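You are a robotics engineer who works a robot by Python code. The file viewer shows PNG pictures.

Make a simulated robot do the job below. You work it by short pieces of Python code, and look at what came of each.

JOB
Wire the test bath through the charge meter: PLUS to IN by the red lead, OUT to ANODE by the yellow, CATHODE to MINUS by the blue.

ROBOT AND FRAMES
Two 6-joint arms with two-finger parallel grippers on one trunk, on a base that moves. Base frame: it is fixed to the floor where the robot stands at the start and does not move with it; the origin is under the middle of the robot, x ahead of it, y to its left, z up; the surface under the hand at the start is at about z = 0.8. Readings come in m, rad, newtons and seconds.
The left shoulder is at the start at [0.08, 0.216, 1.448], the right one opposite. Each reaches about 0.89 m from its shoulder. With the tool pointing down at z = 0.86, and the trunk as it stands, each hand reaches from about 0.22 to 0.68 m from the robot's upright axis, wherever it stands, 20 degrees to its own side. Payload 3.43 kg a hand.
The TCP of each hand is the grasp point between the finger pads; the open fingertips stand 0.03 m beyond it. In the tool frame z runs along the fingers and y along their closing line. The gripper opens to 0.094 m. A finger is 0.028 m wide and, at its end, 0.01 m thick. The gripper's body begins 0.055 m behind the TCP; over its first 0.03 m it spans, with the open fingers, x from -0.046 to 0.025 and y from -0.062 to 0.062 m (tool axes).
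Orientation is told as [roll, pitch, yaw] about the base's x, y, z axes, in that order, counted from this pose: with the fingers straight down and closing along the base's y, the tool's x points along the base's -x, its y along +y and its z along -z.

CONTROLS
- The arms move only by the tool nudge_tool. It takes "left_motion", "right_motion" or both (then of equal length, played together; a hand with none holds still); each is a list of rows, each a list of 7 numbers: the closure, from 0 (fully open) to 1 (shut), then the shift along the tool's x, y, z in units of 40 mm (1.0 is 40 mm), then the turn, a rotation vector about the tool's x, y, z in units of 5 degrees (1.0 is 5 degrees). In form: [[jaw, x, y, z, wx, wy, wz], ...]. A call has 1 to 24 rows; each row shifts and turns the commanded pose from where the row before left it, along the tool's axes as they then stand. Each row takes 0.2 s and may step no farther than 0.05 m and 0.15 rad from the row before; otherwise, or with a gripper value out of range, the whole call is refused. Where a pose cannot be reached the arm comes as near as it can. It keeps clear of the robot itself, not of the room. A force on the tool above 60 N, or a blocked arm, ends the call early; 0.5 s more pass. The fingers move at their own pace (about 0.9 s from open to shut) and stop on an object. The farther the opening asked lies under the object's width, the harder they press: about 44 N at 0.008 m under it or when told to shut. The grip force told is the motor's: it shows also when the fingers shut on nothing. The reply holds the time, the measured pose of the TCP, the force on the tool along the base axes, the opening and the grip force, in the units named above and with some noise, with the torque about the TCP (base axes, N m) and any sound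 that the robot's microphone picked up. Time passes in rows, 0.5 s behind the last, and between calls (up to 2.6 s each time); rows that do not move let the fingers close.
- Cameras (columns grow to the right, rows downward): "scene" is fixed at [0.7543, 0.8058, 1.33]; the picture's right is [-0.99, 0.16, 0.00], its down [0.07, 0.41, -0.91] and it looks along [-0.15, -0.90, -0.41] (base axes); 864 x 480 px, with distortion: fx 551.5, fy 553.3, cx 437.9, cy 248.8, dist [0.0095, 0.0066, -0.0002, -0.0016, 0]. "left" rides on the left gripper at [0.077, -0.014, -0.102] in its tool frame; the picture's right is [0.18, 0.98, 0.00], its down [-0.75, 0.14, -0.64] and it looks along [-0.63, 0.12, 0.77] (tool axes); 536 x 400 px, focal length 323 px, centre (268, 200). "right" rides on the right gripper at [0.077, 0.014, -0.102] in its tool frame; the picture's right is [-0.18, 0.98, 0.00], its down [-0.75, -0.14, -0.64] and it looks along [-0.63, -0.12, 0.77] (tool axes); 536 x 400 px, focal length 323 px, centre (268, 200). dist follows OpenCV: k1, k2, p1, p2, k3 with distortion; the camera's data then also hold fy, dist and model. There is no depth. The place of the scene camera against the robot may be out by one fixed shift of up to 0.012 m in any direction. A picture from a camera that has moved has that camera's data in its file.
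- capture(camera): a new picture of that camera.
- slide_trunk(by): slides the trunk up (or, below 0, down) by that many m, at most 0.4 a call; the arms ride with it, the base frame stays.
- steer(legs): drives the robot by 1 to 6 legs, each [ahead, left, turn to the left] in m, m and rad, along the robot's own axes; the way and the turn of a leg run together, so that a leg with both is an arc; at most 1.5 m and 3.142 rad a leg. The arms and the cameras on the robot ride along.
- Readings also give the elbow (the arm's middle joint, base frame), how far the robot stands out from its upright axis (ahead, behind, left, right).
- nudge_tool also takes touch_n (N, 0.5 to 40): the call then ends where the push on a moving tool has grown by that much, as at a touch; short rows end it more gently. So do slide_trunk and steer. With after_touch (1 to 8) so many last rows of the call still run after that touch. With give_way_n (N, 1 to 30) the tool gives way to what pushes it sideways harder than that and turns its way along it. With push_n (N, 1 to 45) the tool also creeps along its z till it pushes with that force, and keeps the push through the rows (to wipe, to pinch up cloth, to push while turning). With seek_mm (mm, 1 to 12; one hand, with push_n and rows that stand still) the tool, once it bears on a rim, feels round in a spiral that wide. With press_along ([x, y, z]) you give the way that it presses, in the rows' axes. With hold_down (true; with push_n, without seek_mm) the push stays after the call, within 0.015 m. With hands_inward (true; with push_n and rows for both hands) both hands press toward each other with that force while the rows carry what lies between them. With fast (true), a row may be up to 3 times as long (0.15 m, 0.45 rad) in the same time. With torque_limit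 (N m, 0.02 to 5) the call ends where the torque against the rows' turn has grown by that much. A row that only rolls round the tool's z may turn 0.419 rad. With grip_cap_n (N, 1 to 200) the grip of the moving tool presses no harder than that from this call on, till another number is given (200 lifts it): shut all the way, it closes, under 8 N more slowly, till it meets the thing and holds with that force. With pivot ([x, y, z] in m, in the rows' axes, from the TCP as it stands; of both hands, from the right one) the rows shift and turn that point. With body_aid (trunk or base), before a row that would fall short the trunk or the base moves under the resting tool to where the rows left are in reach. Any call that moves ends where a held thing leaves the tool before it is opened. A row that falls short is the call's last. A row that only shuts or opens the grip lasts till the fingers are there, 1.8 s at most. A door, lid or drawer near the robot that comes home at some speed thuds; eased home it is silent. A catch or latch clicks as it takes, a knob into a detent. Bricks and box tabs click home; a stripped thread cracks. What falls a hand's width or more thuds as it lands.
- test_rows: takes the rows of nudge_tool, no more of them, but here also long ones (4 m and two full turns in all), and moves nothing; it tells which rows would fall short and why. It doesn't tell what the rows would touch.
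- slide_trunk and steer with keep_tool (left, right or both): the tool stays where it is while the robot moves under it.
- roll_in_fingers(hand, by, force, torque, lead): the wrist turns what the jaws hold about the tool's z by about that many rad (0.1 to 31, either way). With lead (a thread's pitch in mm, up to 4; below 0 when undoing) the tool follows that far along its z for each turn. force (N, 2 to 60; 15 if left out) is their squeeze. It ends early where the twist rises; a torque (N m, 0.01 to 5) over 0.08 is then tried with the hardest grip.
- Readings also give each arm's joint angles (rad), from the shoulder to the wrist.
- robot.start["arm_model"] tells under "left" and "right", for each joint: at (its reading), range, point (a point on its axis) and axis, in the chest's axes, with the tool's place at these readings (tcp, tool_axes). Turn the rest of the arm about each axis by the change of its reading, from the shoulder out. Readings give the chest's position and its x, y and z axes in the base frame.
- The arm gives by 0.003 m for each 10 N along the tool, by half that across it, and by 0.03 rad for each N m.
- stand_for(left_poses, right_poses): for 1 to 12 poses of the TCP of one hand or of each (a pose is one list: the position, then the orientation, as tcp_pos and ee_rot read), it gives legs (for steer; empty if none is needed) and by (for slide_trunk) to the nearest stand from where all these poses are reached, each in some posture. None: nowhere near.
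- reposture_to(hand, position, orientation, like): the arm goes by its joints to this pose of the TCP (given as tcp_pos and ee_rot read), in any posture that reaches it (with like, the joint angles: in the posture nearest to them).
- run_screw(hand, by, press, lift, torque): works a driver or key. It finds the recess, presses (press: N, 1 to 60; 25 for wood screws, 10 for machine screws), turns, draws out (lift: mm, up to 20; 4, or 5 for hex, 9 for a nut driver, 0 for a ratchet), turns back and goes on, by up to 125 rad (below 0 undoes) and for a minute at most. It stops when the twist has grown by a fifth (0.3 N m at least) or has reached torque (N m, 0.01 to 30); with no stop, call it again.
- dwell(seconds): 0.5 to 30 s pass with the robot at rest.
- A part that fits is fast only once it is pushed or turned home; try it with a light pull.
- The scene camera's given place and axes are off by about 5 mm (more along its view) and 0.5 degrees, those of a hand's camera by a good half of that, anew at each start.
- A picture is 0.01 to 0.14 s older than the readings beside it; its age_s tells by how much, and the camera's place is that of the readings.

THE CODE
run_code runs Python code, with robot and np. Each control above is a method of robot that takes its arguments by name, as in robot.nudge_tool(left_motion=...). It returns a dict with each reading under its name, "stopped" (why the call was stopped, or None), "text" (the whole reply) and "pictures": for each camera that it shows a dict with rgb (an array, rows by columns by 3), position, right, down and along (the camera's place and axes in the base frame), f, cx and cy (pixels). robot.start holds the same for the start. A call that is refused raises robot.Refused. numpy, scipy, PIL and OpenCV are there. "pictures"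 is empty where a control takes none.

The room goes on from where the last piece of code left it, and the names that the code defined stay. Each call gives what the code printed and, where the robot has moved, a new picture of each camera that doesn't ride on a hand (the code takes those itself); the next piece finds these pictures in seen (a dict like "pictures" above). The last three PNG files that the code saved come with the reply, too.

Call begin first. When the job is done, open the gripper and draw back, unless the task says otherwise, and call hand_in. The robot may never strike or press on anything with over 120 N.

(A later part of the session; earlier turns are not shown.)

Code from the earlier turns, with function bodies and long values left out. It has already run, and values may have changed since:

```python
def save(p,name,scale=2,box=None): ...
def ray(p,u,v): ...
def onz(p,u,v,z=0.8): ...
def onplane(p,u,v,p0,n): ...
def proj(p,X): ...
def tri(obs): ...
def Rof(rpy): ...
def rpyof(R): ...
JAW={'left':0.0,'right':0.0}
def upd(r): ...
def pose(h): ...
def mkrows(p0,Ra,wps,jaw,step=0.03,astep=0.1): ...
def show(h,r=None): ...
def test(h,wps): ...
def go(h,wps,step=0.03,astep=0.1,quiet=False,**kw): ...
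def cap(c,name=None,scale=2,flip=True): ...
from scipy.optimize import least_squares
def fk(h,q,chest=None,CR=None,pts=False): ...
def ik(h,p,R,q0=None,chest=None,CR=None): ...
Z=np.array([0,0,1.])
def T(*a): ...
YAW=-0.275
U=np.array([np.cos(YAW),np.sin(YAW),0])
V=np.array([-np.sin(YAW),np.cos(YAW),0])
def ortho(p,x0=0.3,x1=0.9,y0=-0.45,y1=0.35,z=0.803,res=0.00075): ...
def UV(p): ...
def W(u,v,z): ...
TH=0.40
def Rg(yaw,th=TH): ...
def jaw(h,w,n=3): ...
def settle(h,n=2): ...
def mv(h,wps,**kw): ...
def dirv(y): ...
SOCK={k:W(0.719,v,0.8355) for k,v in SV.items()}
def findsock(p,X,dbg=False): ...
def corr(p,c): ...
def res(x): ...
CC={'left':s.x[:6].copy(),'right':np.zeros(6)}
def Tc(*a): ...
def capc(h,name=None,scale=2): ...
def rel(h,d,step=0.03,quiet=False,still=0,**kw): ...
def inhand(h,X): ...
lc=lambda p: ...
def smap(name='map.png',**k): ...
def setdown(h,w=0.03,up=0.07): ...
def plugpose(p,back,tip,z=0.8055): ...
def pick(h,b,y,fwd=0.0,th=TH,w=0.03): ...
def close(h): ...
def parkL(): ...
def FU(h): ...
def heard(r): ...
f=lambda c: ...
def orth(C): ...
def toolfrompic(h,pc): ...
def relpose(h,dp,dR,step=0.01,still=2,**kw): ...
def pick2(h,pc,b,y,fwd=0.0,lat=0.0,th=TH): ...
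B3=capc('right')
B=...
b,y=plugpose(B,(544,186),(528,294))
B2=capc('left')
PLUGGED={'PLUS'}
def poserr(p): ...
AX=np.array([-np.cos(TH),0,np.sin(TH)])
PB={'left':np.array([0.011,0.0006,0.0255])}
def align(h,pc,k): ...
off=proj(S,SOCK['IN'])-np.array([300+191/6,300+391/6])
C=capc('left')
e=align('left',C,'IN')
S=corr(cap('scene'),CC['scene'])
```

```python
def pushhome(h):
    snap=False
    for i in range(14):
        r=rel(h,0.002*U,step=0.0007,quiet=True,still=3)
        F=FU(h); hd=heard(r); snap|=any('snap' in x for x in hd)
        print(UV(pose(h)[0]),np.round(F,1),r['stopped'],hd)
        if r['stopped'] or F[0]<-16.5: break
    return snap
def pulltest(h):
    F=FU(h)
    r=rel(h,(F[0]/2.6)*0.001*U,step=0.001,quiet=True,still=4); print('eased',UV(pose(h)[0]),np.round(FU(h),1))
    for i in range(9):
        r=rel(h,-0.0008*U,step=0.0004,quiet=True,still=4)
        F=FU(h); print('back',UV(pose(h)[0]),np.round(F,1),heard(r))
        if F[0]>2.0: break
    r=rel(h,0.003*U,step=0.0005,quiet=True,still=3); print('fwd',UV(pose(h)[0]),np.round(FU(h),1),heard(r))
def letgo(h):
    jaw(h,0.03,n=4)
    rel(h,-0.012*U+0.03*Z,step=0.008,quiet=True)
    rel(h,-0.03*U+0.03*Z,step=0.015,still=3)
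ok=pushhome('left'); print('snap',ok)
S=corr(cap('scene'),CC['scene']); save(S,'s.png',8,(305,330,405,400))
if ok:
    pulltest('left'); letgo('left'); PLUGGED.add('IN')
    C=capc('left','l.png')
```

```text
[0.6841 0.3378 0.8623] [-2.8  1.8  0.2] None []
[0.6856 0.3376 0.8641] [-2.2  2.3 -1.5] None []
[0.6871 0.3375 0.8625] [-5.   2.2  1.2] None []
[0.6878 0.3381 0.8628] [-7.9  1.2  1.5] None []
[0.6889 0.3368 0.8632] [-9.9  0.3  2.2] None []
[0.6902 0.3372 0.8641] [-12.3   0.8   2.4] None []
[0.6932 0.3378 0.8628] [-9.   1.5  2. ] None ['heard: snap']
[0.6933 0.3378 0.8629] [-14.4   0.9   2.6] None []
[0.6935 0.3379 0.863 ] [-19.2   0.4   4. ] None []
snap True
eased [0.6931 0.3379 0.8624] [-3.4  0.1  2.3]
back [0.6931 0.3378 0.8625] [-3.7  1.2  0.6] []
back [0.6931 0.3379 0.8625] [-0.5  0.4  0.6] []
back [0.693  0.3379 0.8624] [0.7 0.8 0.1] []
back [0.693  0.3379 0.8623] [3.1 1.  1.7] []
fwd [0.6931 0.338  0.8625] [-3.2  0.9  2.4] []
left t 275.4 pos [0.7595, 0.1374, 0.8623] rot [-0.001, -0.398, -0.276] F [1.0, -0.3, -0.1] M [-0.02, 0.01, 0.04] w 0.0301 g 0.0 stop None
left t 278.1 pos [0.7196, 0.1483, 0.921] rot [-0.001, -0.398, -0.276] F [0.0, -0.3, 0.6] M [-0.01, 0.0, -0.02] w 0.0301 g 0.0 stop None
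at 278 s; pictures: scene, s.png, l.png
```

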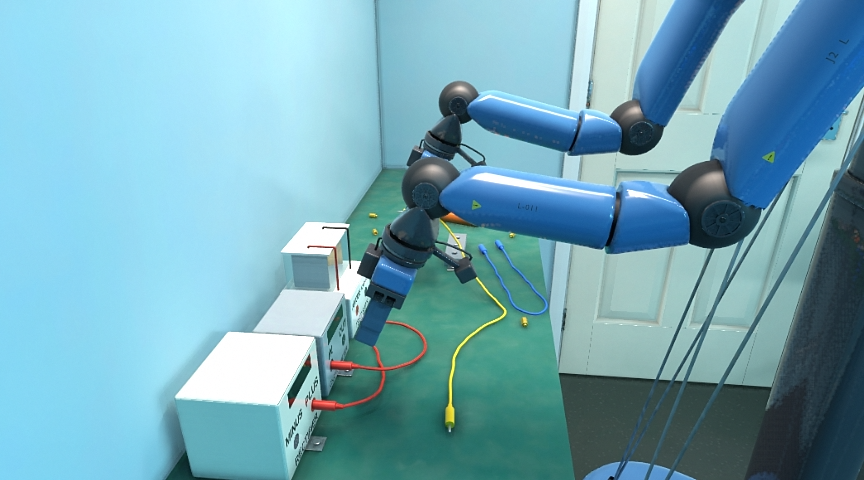

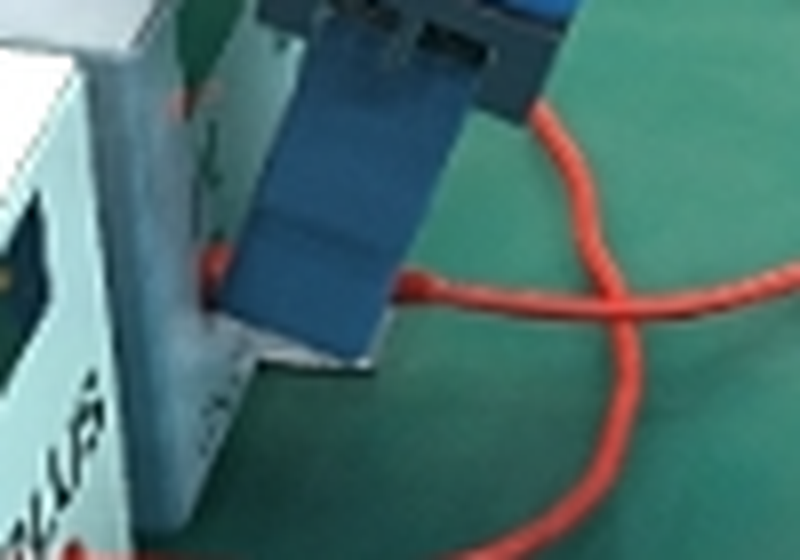

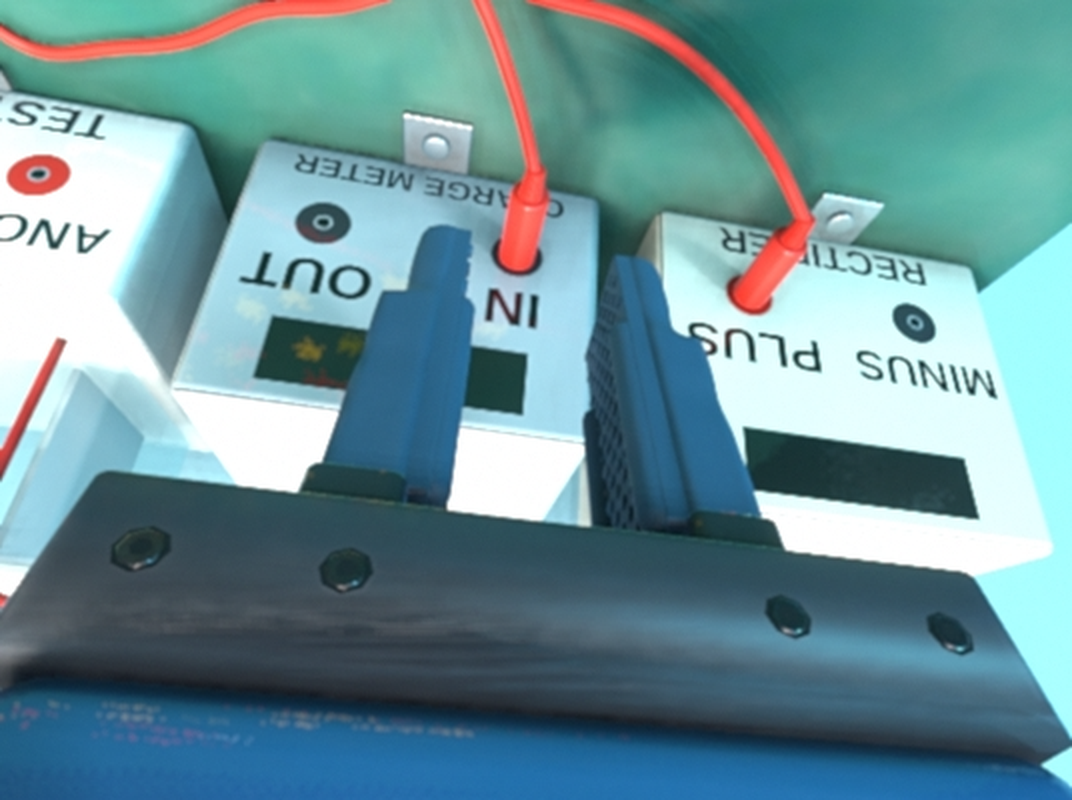

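```python
mv('left',[(W(0.55,0.45,0.95),Rg(0.0,0.45)),(W(0.45,0.53,0.95),Rg(0.1,0.5))])
r=upd(robot.slide_trunk(by=-0.10,keep_tool='both')); show('left'); show('right'); print(r['chest position'])
wp=[(W(0.655,0.03,1.04),Rg(YAW)),(W(0.66,0.12,1.07),Rg(YAW+0.1)),(W(0.66,0.22,1.04),Rg(YAW+0.1)),(W(0.655,0.27,0.96),Rg(YAW))]
t=test('right',wp); print(t['text'])
if 'every row' in t['text']:
    mv('right',wp,step=0.012,astep=0.06)
smap()
```

```text
left t 281.2 pos [0.5765, 0.3861, 0.9491] rot [0.0, -0.499, 0.1] F [-0.2, 0.8, -0.2] M [-0.01, 0.03, -0.01] w 0.0301 g 0.1 stop None
left t 283.2 pos [0.5773, 0.3858, 0.9504] rot [0.0, -0.499, 0.1] F [0.1, 0.5, 0.5] M [0.02, 0.01, -0.02] w 0.0301 g 0.1 stop None
right t 283.2 pos [0.6108, -0.2148, 0.9604] rot [-0.005, -0.399, -0.266] F [0.1, 0.3, -0.2] M [0.03, 0.0, -0.03] w 0.0109 g 44.3 stop None
[0.091, 0.1499, 1.3554]
every row is in reach
right t 291.5 pos [0.7036, 0.0828, 0.9602] rot [0.001, -0.399, -0.274] F [-0.5, 0.2, -1.1] M [-0.04, 0.03, -0.03] w 0.0109 g 43.5 stop None
at 292 s; pictures: scene, map.png
```

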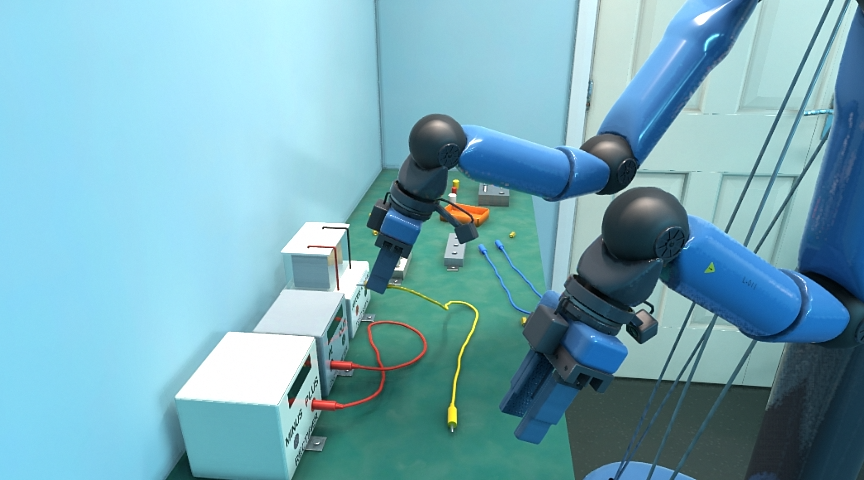

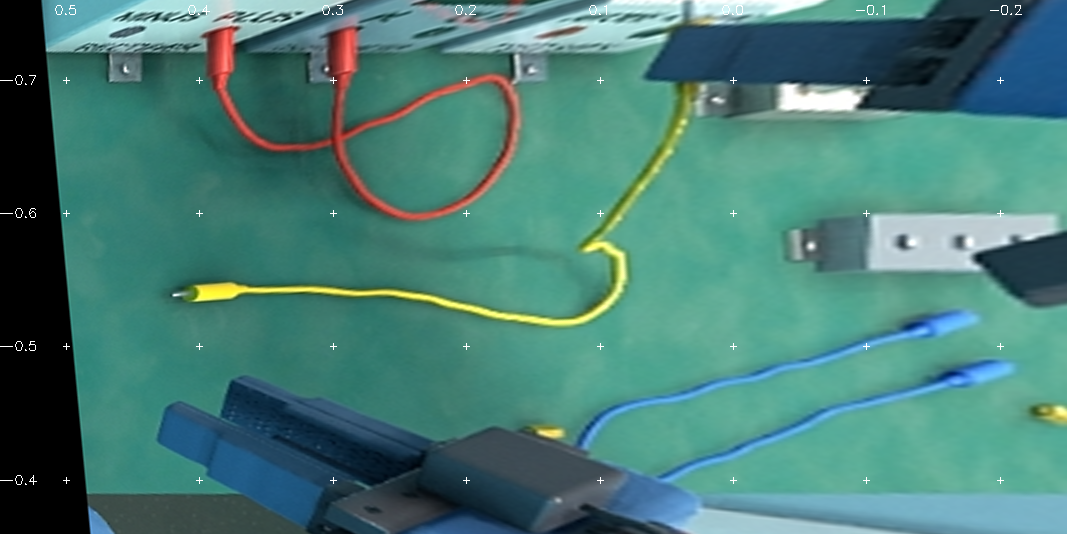

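```python
p,R=toolfrompic('right',B3); print(UV(p),rpyof(R))
X=onz(B3,180+329/4,70+263/4,p[2]-0.0278); PB['right']=R.T@(X-p); print(PB['right'])
p,R=toolfrompic('right',B2); Xb=onz(B2,180+333/4,70+258/4,p[2]-0.0278); Xt=onz(B2,180+393/4,70+466/4,p[2]-0.0278); print(R.T@(Xt-Xb)/np.linalg.norm(Xt-Xb),AX)
mv('right',[(W(0.66,0.2713,0.89),Rg(YAW))],step=0.01)
mv('right',[(W(0.665,0.2713,0.863),Rg(YAW))],step=0.006)
upd(robot.dwell(seconds=0.8))
C=capc('right','r.png'); e=align('right',C,'OUT')
S=corr(cap('scene'),CC['scene']); save(S,'s.png',6,(310,280,490,400))
```

```text
[0.5975 0.2966 0.8322] [-0.0044 -0.394   1.3256]
[ 0.0109 -0.0014  0.0256]
[-0.9276  0.0005  0.3735] [-0.9211  0.      0.3894]
right t 294.1 pos [0.7088, 0.0826, 0.8914] rot [0.003, -0.399, -0.274] F [0.1, -0.1, -0.7] M [-0.03, 0.01, -0.01] w 0.0109 g 44.1 stop None
right t 296.7 pos [0.7129, 0.0799, 0.8639] rot [0.003, -0.399, -0.274] F [-1.0, 0.5, 0.6] M [-0.05, 0.0, -0.05] w 0.0109 g 43.6 stop None
Traceback (most recent call last):
  File "code49", line 8, in <module>
    C=capc('right','r.png'); e=align('right',C,'OUT')
                               ~~~~~^^^^^^^^^^^^^^^^^
  File "code46", line 12, in align
    d=poserr(pc); p,R=toolfrompic(h,pc)
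  File "code46", line 4, in poserr
    ob=[(k,findsock(p,X)) for k,X in SOCK.items() if k not in PLUGGED]; ob=[(k,q) for k,q in ob if q is not None]
           ~~~~~~~~^^^^^
  File "code14", line 20, in findsock
    if abs(ar/(np.pi*a*b_/4)-1)<0.03 and 0.75<max(a,b_)/2/k/rad<1.3 and ar/cv2.contourArea(cv2.convexHull(cn))>0.96:
           ~~^^~~~~~~~~~~~~~
ZeroDivisionError: float division by zero
at 298 s; pictures: scene, r.png
```

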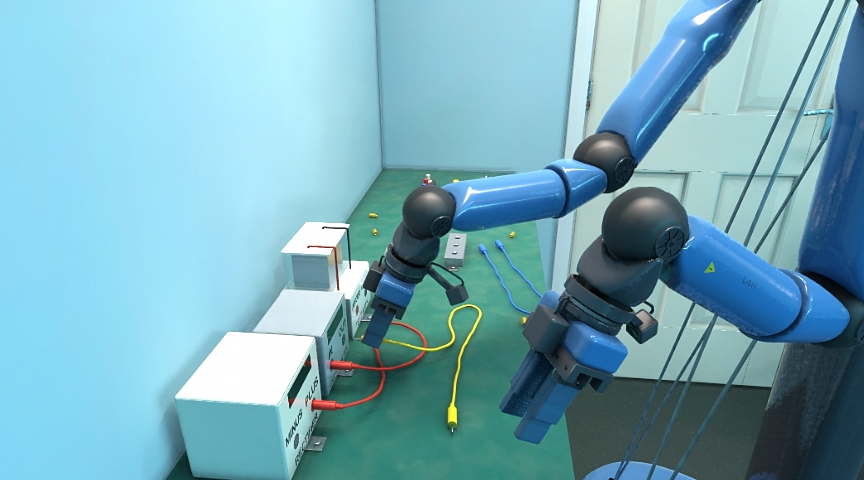

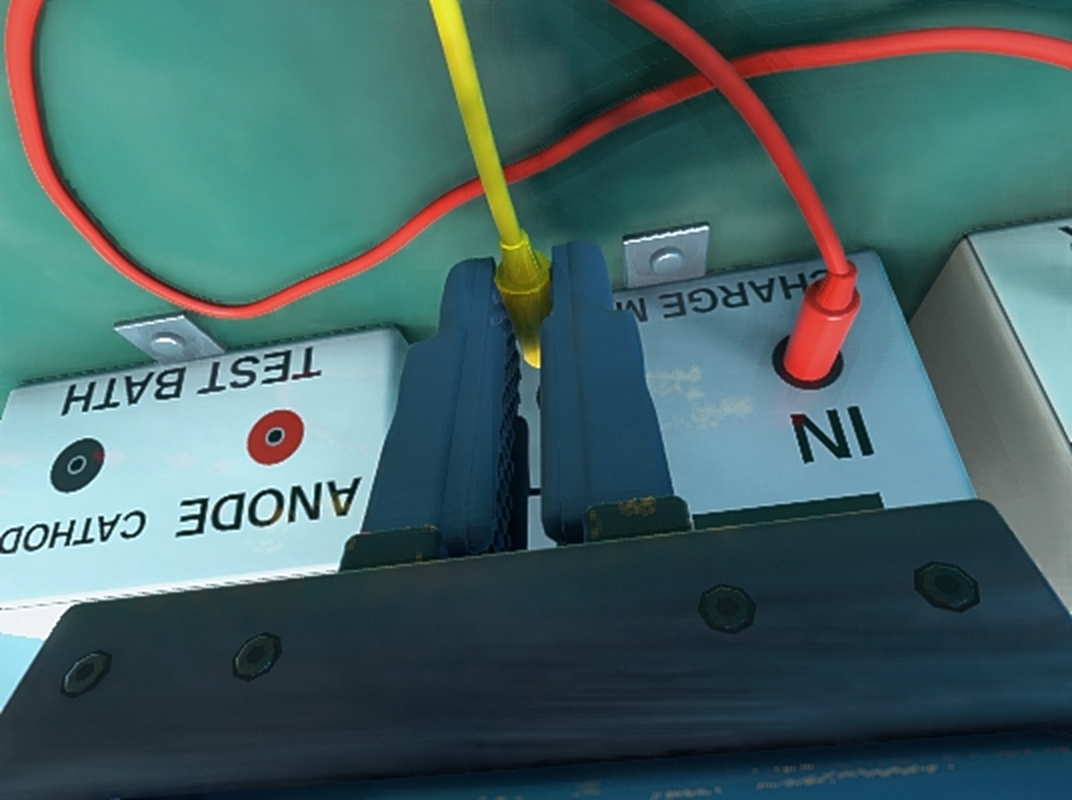

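```python
_fs=findsock
def findsock(p,X):
    try: return _fs(p,X)
    except ZeroDivisionError: return None
e=align('right',C,'OUT')
print('IN ring', proj(C,SOCK['IN'])*2, 'ANODE',proj(C,SOCK['ANODE'])*2,'CATH',proj(C,SOCK['CATHODE'])*2,'OUT',proj(C,SOCK['OUT'])*2)
for k,q in [('IN',(808,361)),('ANODE',(276,437)),('CATHODE',(77,465))]:
    print(k,UV(onplane(C,q[0]/2,q[1]/2,SOCK[k],U)),UV(SOCK[k]))
S=corr(cap('scene'),CC['scene']); save(S,'s.png',8,(320,305,420,375))
save(C,'z.png',6,(220,105,320,215))
```

```text
sockets seen ['CATHODE', 'ANODE'] apparent shift UVZ [-0.0007  0.0011 -0.0008] res [ 0.2  0.3 -0.3 -0.2]
tool [0.6647 0.2713 0.8616] [ 0.0019 -0.4003 -0.2749] tip [0.7071 0.2699 0.8338] to go [0.0134 0.0025 0.0003]
IN ring [803.6573 362.8057] ANODE [272.6116 440.8613] CATH [ 76.0326 469.7554] OUT [566.4563 397.6706]
IN [0.7212 0.338  0.8346] [0.7212 0.3368 0.835 ]
ANODE [0.7212 0.183  0.8339] [0.7212 0.1821 0.835 ]
CATHODE [0.7212 0.1164 0.8334] [0.7212 0.1166 0.835 ]
at 298 s; pictures: s.png, z.png
```

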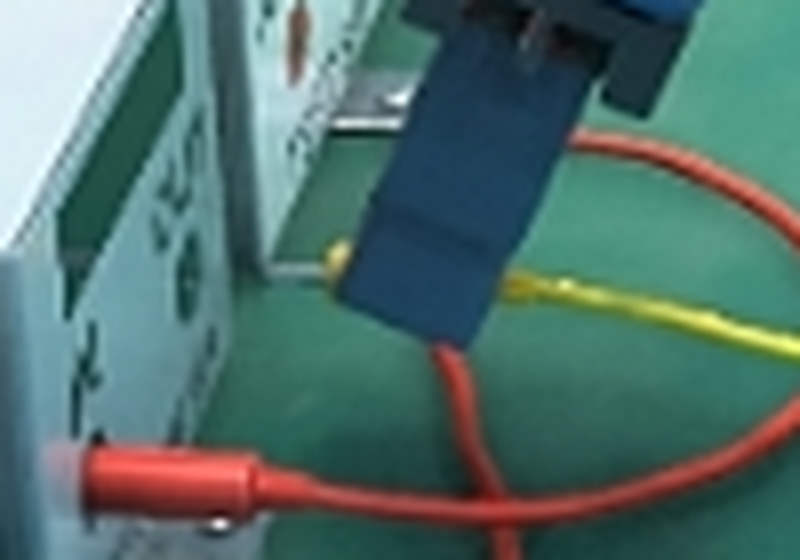

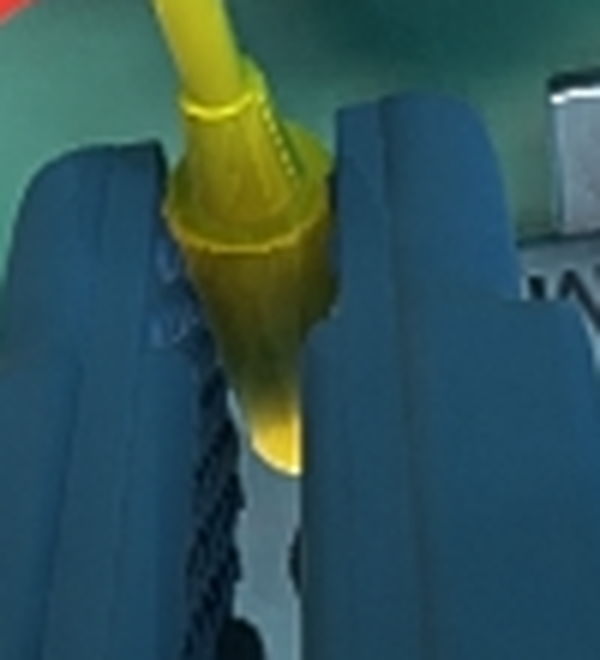

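```python
rel('right',W(e[0]-0.003,e[1],e[2]),step=0.004,still=3)
C=capc('right'); e=align('right',C,'OUT')
if max(abs(e[1]),abs(e[2]))>0.0007: rel('right',W(0,e[1],e[2]),step=0.004,still=2)
r=rel('right',0.012*U,step=0.0007,touch_n=4); print(UV(pose('right')[0]))
C=capc('right'); e=align('right',C,'OUT')
S=corr(cap('scene'),CC['scene']); save(S,'s.png',8,(320,305,420,375))
```

```text
right t 298.8 pos [0.724, 0.0783, 0.8625] rot [0.003, -0.399, -0.274] F [0.3, 0.2, 0.8] M [-0.02, 0.0, -0.03] w 0.0109 g 44.3 stop None
sockets seen ['ANODE'] apparent shift UVZ [ 0.0001 -0.      0.0002] res [-0. -0.]
tool [0.6751 0.273  0.863 ] [ 0.0012 -0.4021 -0.2754] tip [0.7175 0.2716 0.8353] to go [ 0.0038 -0.0003 -0.0001]
right t 301.7 pos [0.7289, 0.0767, 0.8621] rot [-0.001, -0.397, -0.278] F [-2.0, -1.5, -0.5] M [-0.04, 0.01, -0.14] w 0.0109 g 44.0 stop stopped in row 12 (right hand): the force on the tool changed by as much as was asked; the commanded pose now lies on the row's line, as far along as the tool got
[0.6807 0.2717 0.8621]
sockets seen ['ANODE'] apparent shift UVZ [0.0005 0.0004 0.0003] res [-0. -0.]
tool [0.6816 0.2733 0.8618] [-0.0003 -0.4005 -0.2787] tip [0.724  0.2717 0.834 ] to go [-0.0024 -0.      0.0013]
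at 302 s; pictures: scene, s.png
```

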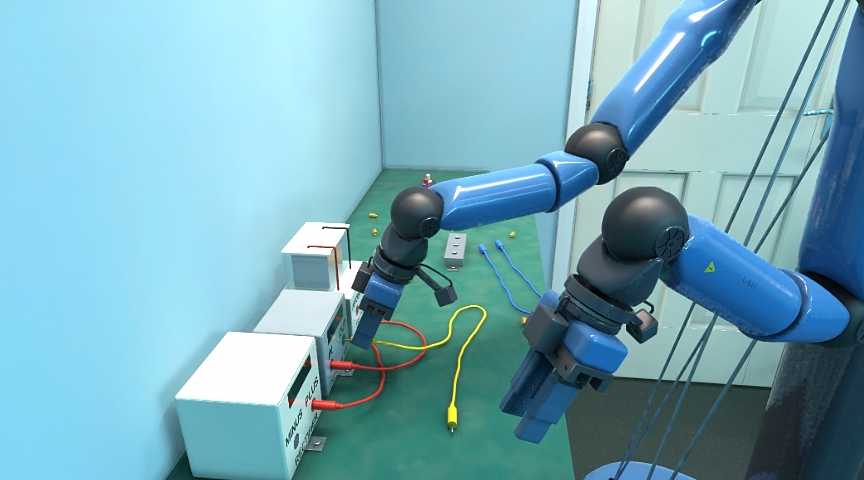

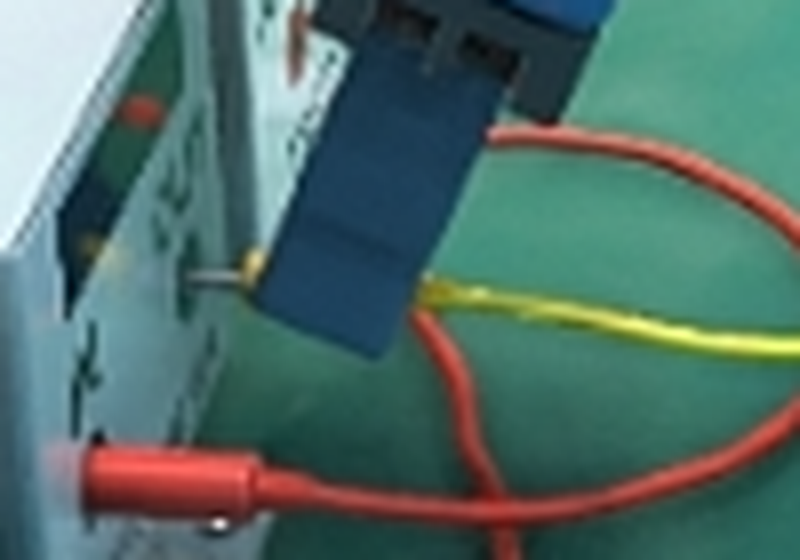

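```python
rel('right',W(0,-0.0006,0),quiet=True,still=1)
for i in range(3):
    r=rel('right',0.0015*U,step=0.0005,quiet=True,still=3); print(UV(pose('right')[0]),np.round(FU('right'),1),r['right_moment'])
    if FU('right')[0]<-8: break
S=corr(cap('scene'),CC['scene']); save(S,'s.png',8,(320,305,420,375))
```

```text
[0.6841 0.2728 0.863 ] [-2.5 -2.6 -1.6] [0.04, 0.11, -0.07]
[0.6842 0.2728 0.8631] [-2.2 -1.7 -2. ] [-0.02, 0.11, -0.03]
[0.6846 0.2723 0.8623] [-5.1 -1.9 -1.2] [0.01, 0.17, -0.05]
at 307 s; pictures: scene, s.png
```

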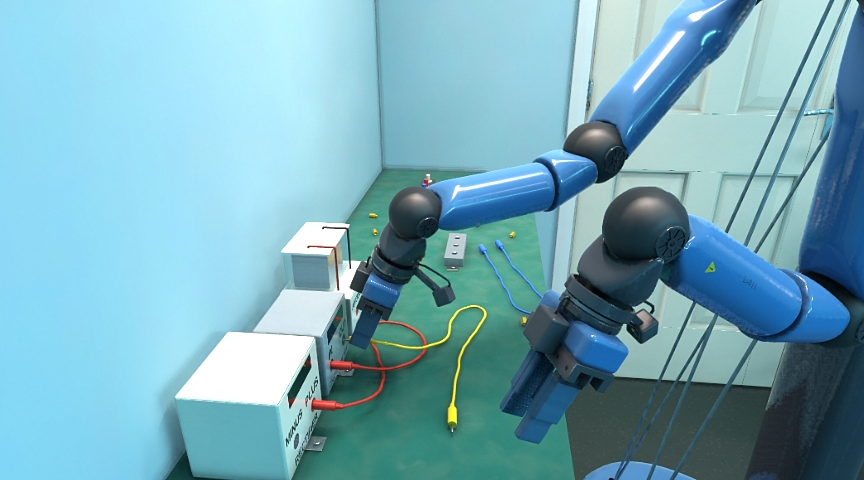

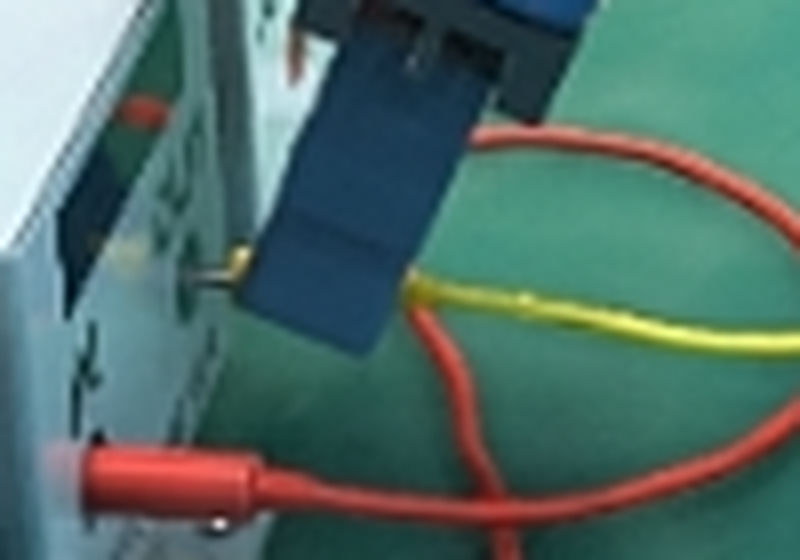

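```python
rel('right',W(0,-0.0006,-0.0004),quiet=True,still=1)
ok=pushhome('right'); print('snap',ok)
S=corr(cap('scene'),CC['scene']); save(S,'s.png',8,(320,305,420,375))
if ok:
    pulltest('right'); letgo('right'); PLUGGED.add('OUT')
    C=capc('right','r.png')
```

```text
[0.6862 0.2731 0.862 ] [-3.  -2.2 -1.3] None []
[0.687  0.2726 0.8633] [-4.7 -0.1 -0.2] None []
[0.6874 0.2729 0.8631] [-8.1 -2.  -0.1] None []
[0.6887 0.2724 0.8621] [-9.2 -0.7  1.4] None []
[0.6896 0.2728 0.8625] [-11.6  -1.6   1. ] None []
[0.694  0.2729 0.8626] [-9.  -2.1  2. ] None ['heard: snap']
[0.6941 0.2731 0.8628] [-13.4  -3.6   2.9] None []
[0.6941 0.2731 0.8629] [-15.7  -4.7   2.6] None []
[0.6943 0.273  0.863 ] [-21.   -3.6   4.1] None []
snap True
eased [0.6938 0.273  0.8625] [-7.1 -3.1  2.6]
back [0.6938 0.2728 0.8624] [-4.3 -2.6  1.9] []
back [0.6938 0.2727 0.8624] [-1.1  1.   1.6] []
back [0.6937 0.2727 0.8623] [-0.6  0.8  2.5] []
back [0.6937 0.2727 0.8623] [2.8 0.1 1.2] []
fwd [0.6938 0.2727 0.8624] [-3.8 -0.2  3.2] []
right t 331.8 pos [0.7419, 0.0743, 0.8621] rot [-0.002, -0.405, -0.279] F [-0.3, -0.5, 0.5] M [0.02, -0.04, 0.03] w 0.0295 g 0.1 stop None
right t 334.5 pos [0.7031, 0.0841, 0.9211] rot [-0.002, -0.405, -0.279] F [0.8, 0.1, -0.2] M [0.01, -0.03, -0.01] w 0.0295 g 0.1 stop None
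at 335 s; pictures: scene, s.png, r.png
```

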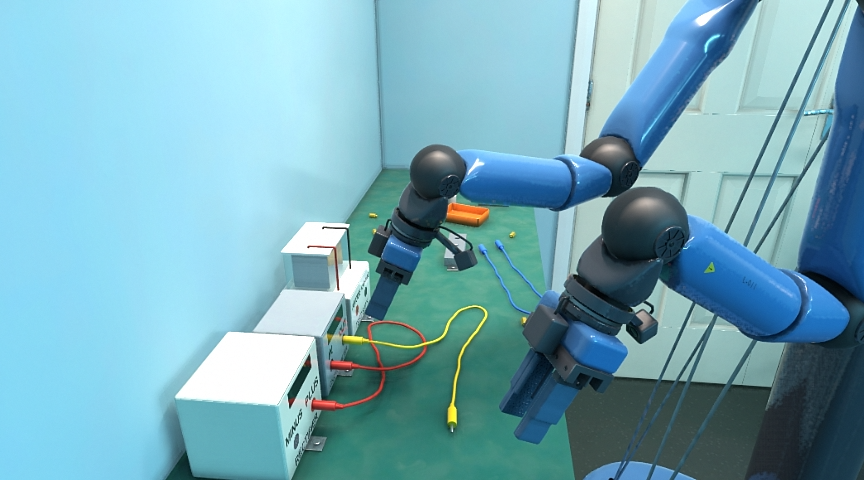

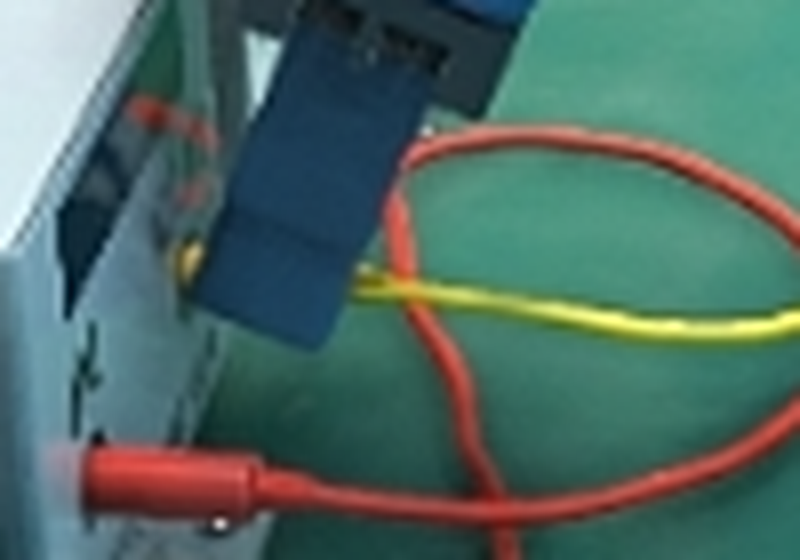

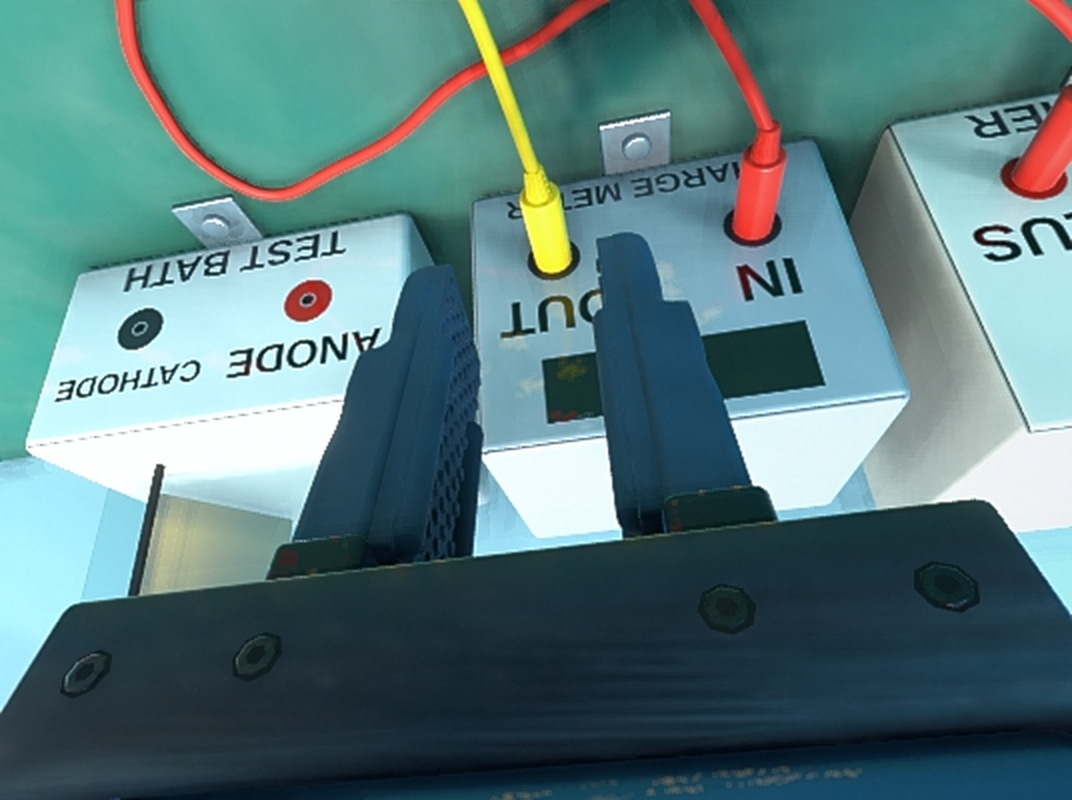

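```python
mv('right',[(W(0.60,0.2,0.96),Rg(YAW)),(W(0.48,-0.2,0.96),Rg(YAW))])
r=upd(robot.slide_trunk(by=0.08,keep_tool='left')); print(r['chest position'])
JAW['left']=1-0.03/0.094
wp=[(W(0.53,0.42,0.92),Rg(0.8)),(W(0.541,0.372,0.89),Rg(1.33))]
print(test('left',wp)['text'])
mv('left',wp,step=0.02,astep=0.08)
mv('left',[(W(0.541,0.372,0.856),Rg(1.33))],step=0.012)
upd(robot.dwell(seconds=0.7))
B=capc('left','l.png')
```

```text
right t 339.3 pos [0.4077, -0.3205, 0.9608] rot [0.001, -0.398, -0.278] F [-0.4, -1.0, 0.3] M [0.01, 0.03, 0.0] w 0.0295 g 0.1 stop None
[0.0901, 0.1492, 1.4336]
every row is in reach
left t 345.1 pos [0.623, 0.2133, 0.8899] rot [0.002, -0.404, 1.33] F [-0.3, -0.4, 0.6] M [0.01, 0.0, 0.02] w 0.0301 g 0.0 stop None
left t 346.5 pos [0.6204, 0.2102, 0.8559] rot [-0.008, -0.398, 1.334] F [0.0, -0.3, -0.4] M [0.01, 0.0, 0.02] w 0.0301 g 0.0 stop None
at 347 s; pictures: scene, l.png
```

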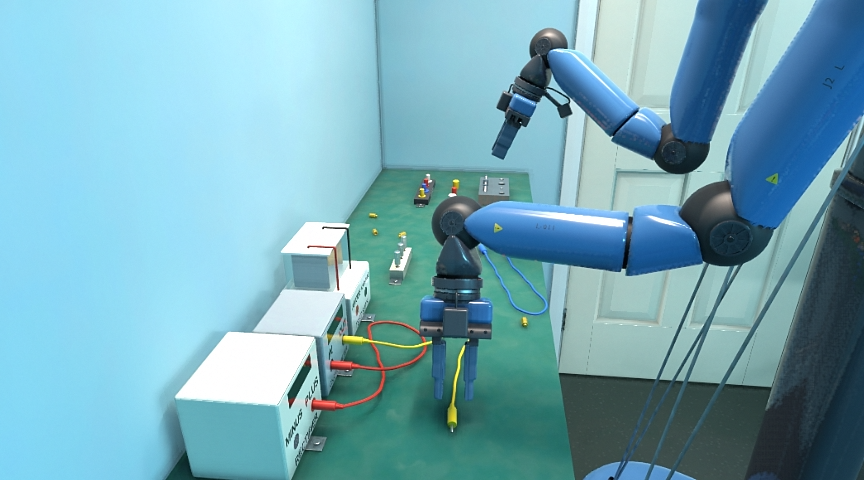

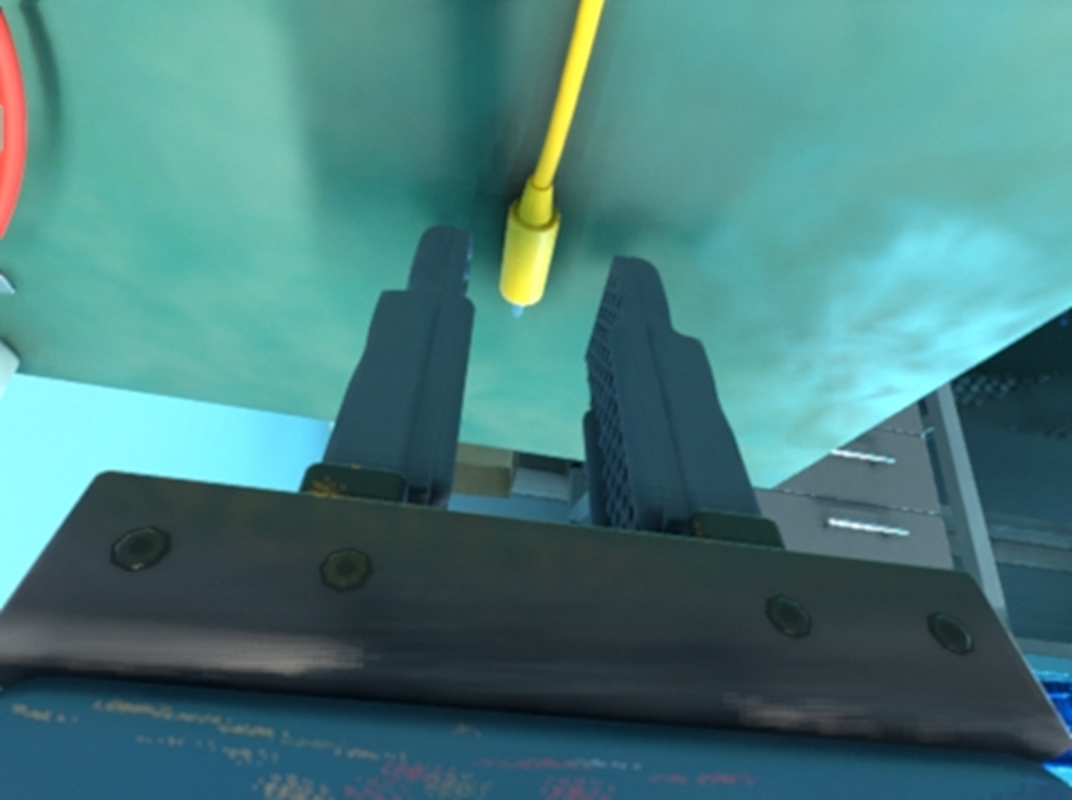

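```python
b,y=plugpose(B,(534,215),(516,317))
pick2('left',B,b,y,lat=-0.0006)
close('left')
B3=capc('left'); save(B3,'z.png',3,(150,40,400,220))
rel('left',[0,0,0.015],step=0.005)
wp=[(W(0.53,0.45,0.875),Rg(1.4)),(W(0.45,0.62,0.885),Rg(1.5))]
t=test('left',wp); print(t['text'])
if 'every row' in t['text']: mv('left',wp,step=0.012,astep=0.06)
smap()
```

```text
back [0.624  0.2164 0.8055] [0.5418 0.3777 0.8055] yaw 1.3761888437757785 len 0.04367828200502411
tool by picture [0.5407 0.3687 0.8552] [-0.0076 -0.399   1.3348]
left t 351.7 pos [0.6256, 0.2172, 0.834] rot [0.001, -0.396, 1.373] F [0.2, 0.5, 1.5] M [0.04, -0.05, -0.01] w 0.03 g 0.0 stop stopped in row 12 (left hand): the force on the tool changed by as much as was asked; the commanded pose now lies on the row's line, as far along as the tool got
left t 353.2 pos [0.6257, 0.217, 0.834] rot [0.0, -0.396, 1.373] F [0.5, -0.4, 1.5] M [0.03, -0.03, -0.01] w 0.0104 g 44.1 stop None
left t 354.5 pos [0.6238, 0.218, 0.8476] rot [0.001, -0.396, 1.373] F [-0.1, -0.3, 0.5] M [0.05, -0.01, -0.02] w 0.0104 g 43.9 stop None
every row is in reach
left t 359.9 pos [0.6031, 0.4738, 0.8858] rot [0.002, -0.405, 1.496] F [0.5, -0.2, -0.2] M [-0.03, -0.02, -0.02] w 0.0104 g 43.8 stop None
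at 360 s; pictures: scene, z.png, map.png
```

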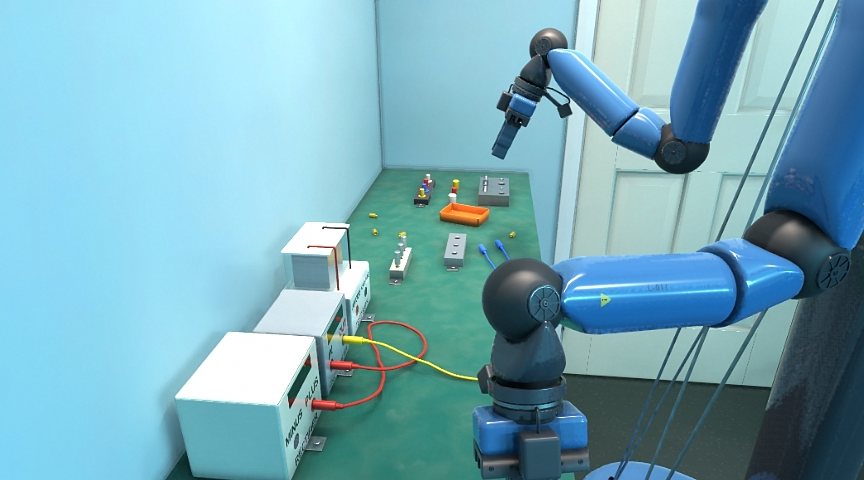

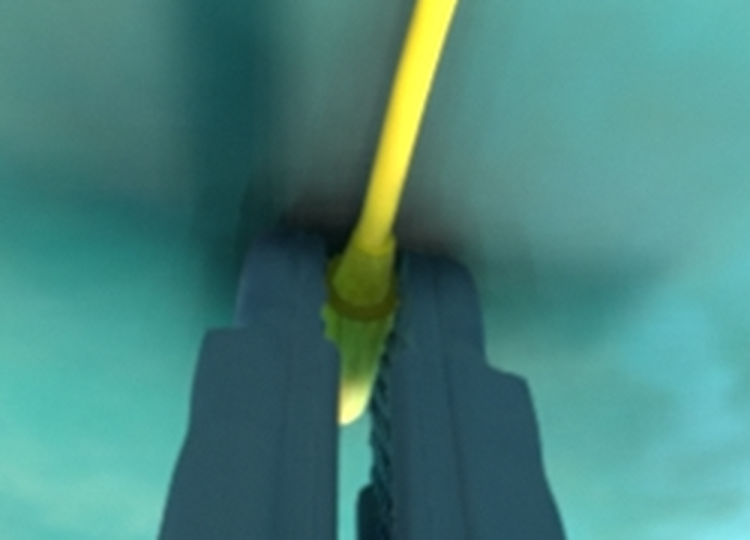

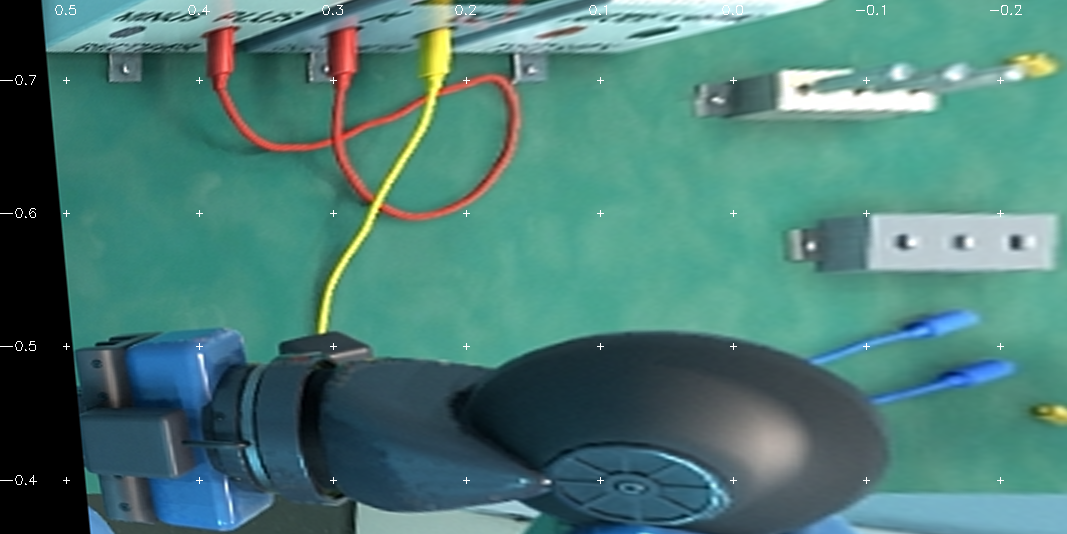

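```python
wp=[(W(0.53,0.60,0.895),Rg(0.7)),(W(0.60,0.52,0.905),Rg(-0.3)),(W(0.615,0.42,0.905),Rg(-0.9)),(W(0.615,0.30,0.905),Rg(-1.1))]
t=test('left',wp); print(t['text'])
if 'every row' in t['text']: mv('left',wp,step=0.012,astep=0.07)
S=corr(cap('scene'),CC['scene']); save(S,'s.png',3,(300,260,600,480))
wp=[(W(0.625,0.21,0.90),Rg(-0.8)),(W(0.65,0.182,0.89),Rg(YAW))]
t=test('left',wp); print(t['text'])
```

```text
every row is in reach
left t 370.4 pos [0.6739, 0.1221, 0.906] rot [-0.005, -0.401, -1.092] F [0.3, -0.2, 0.2] M [0.05, 0.03, -0.01] w 0.0104 g 44.4 stop None
every row is in reach
at 370 s; pictures: scene, s.png
```

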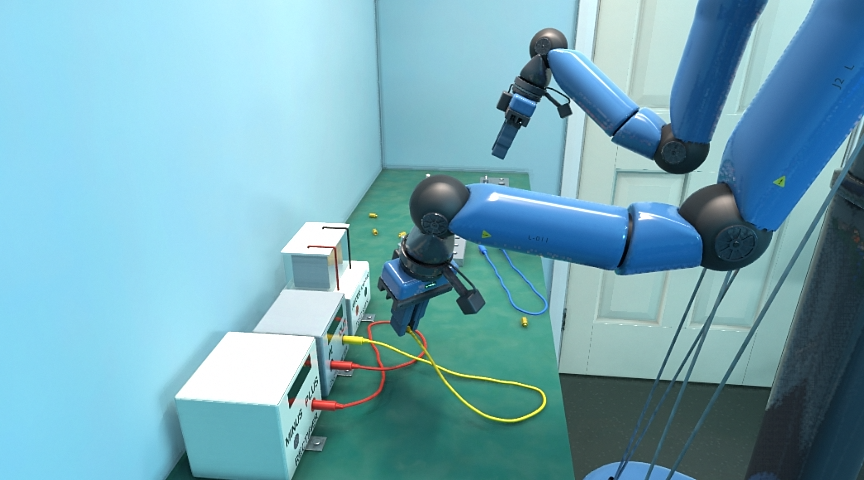

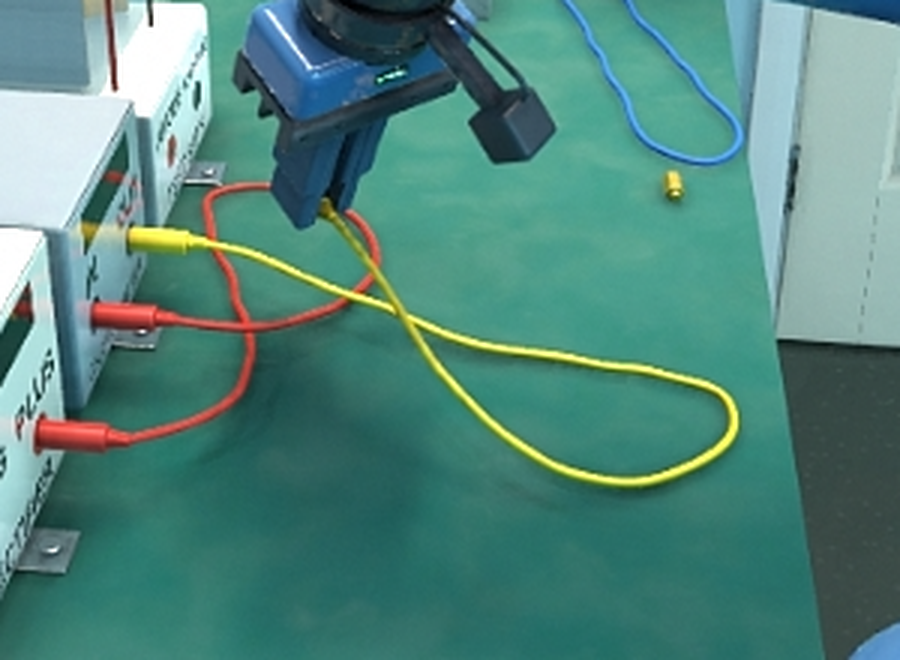

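```python
p,R=toolfrompic('left',B3); print(UV(p),rpyof(R))
X=onz(B3,150+362/3,40+288/3,p[2]-0.0278); PB['left']=R.T@(X-p); print(PB['left'])
mv('left',wp,step=0.012,astep=0.07)
mv('left',[(W(0.662,0.1821,0.863),Rg(YAW))],step=0.006)
upd(robot.dwell(seconds=0.8))
C=capc('left','l.png'); e=align('left',C,'ANODE')
S=corr(cap('scene'),CC['scene']); save(S,'s.png',8,(335,275,435,345))
```

```text
[0.5434 0.3768 0.833 ] [ 0.0029 -0.3998  1.3728]
[0.0085 0.0009 0.0266]
left t 374.4 pos [0.676, -0.0005, 0.8911] rot [0.003, -0.404, -0.279] F [-0.2, 0.0, -0.2] M [0.01, 0.01, -0.01] w 0.0104 g 44.2 stop None
left t 376.5 pos [0.6859, -0.0057, 0.8635] rot [0.003, -0.406, -0.28] F [-0.1, 0.0, 0.3] M [0.0, -0.03, 0.01] w 0.0104 g 44.5 stop None
sockets seen ['CATHODE'] apparent shift UVZ [-0.0004 -0.0022  0.0004] res [0.1 0. ]
tool [0.6607 0.1772 0.8627] [-0.0002 -0.404  -0.2793] tip [0.7057 0.1779 0.8351] to go [0.015  0.0019 0.0003]
at 377 s; pictures: scene, l.png, s.png
```

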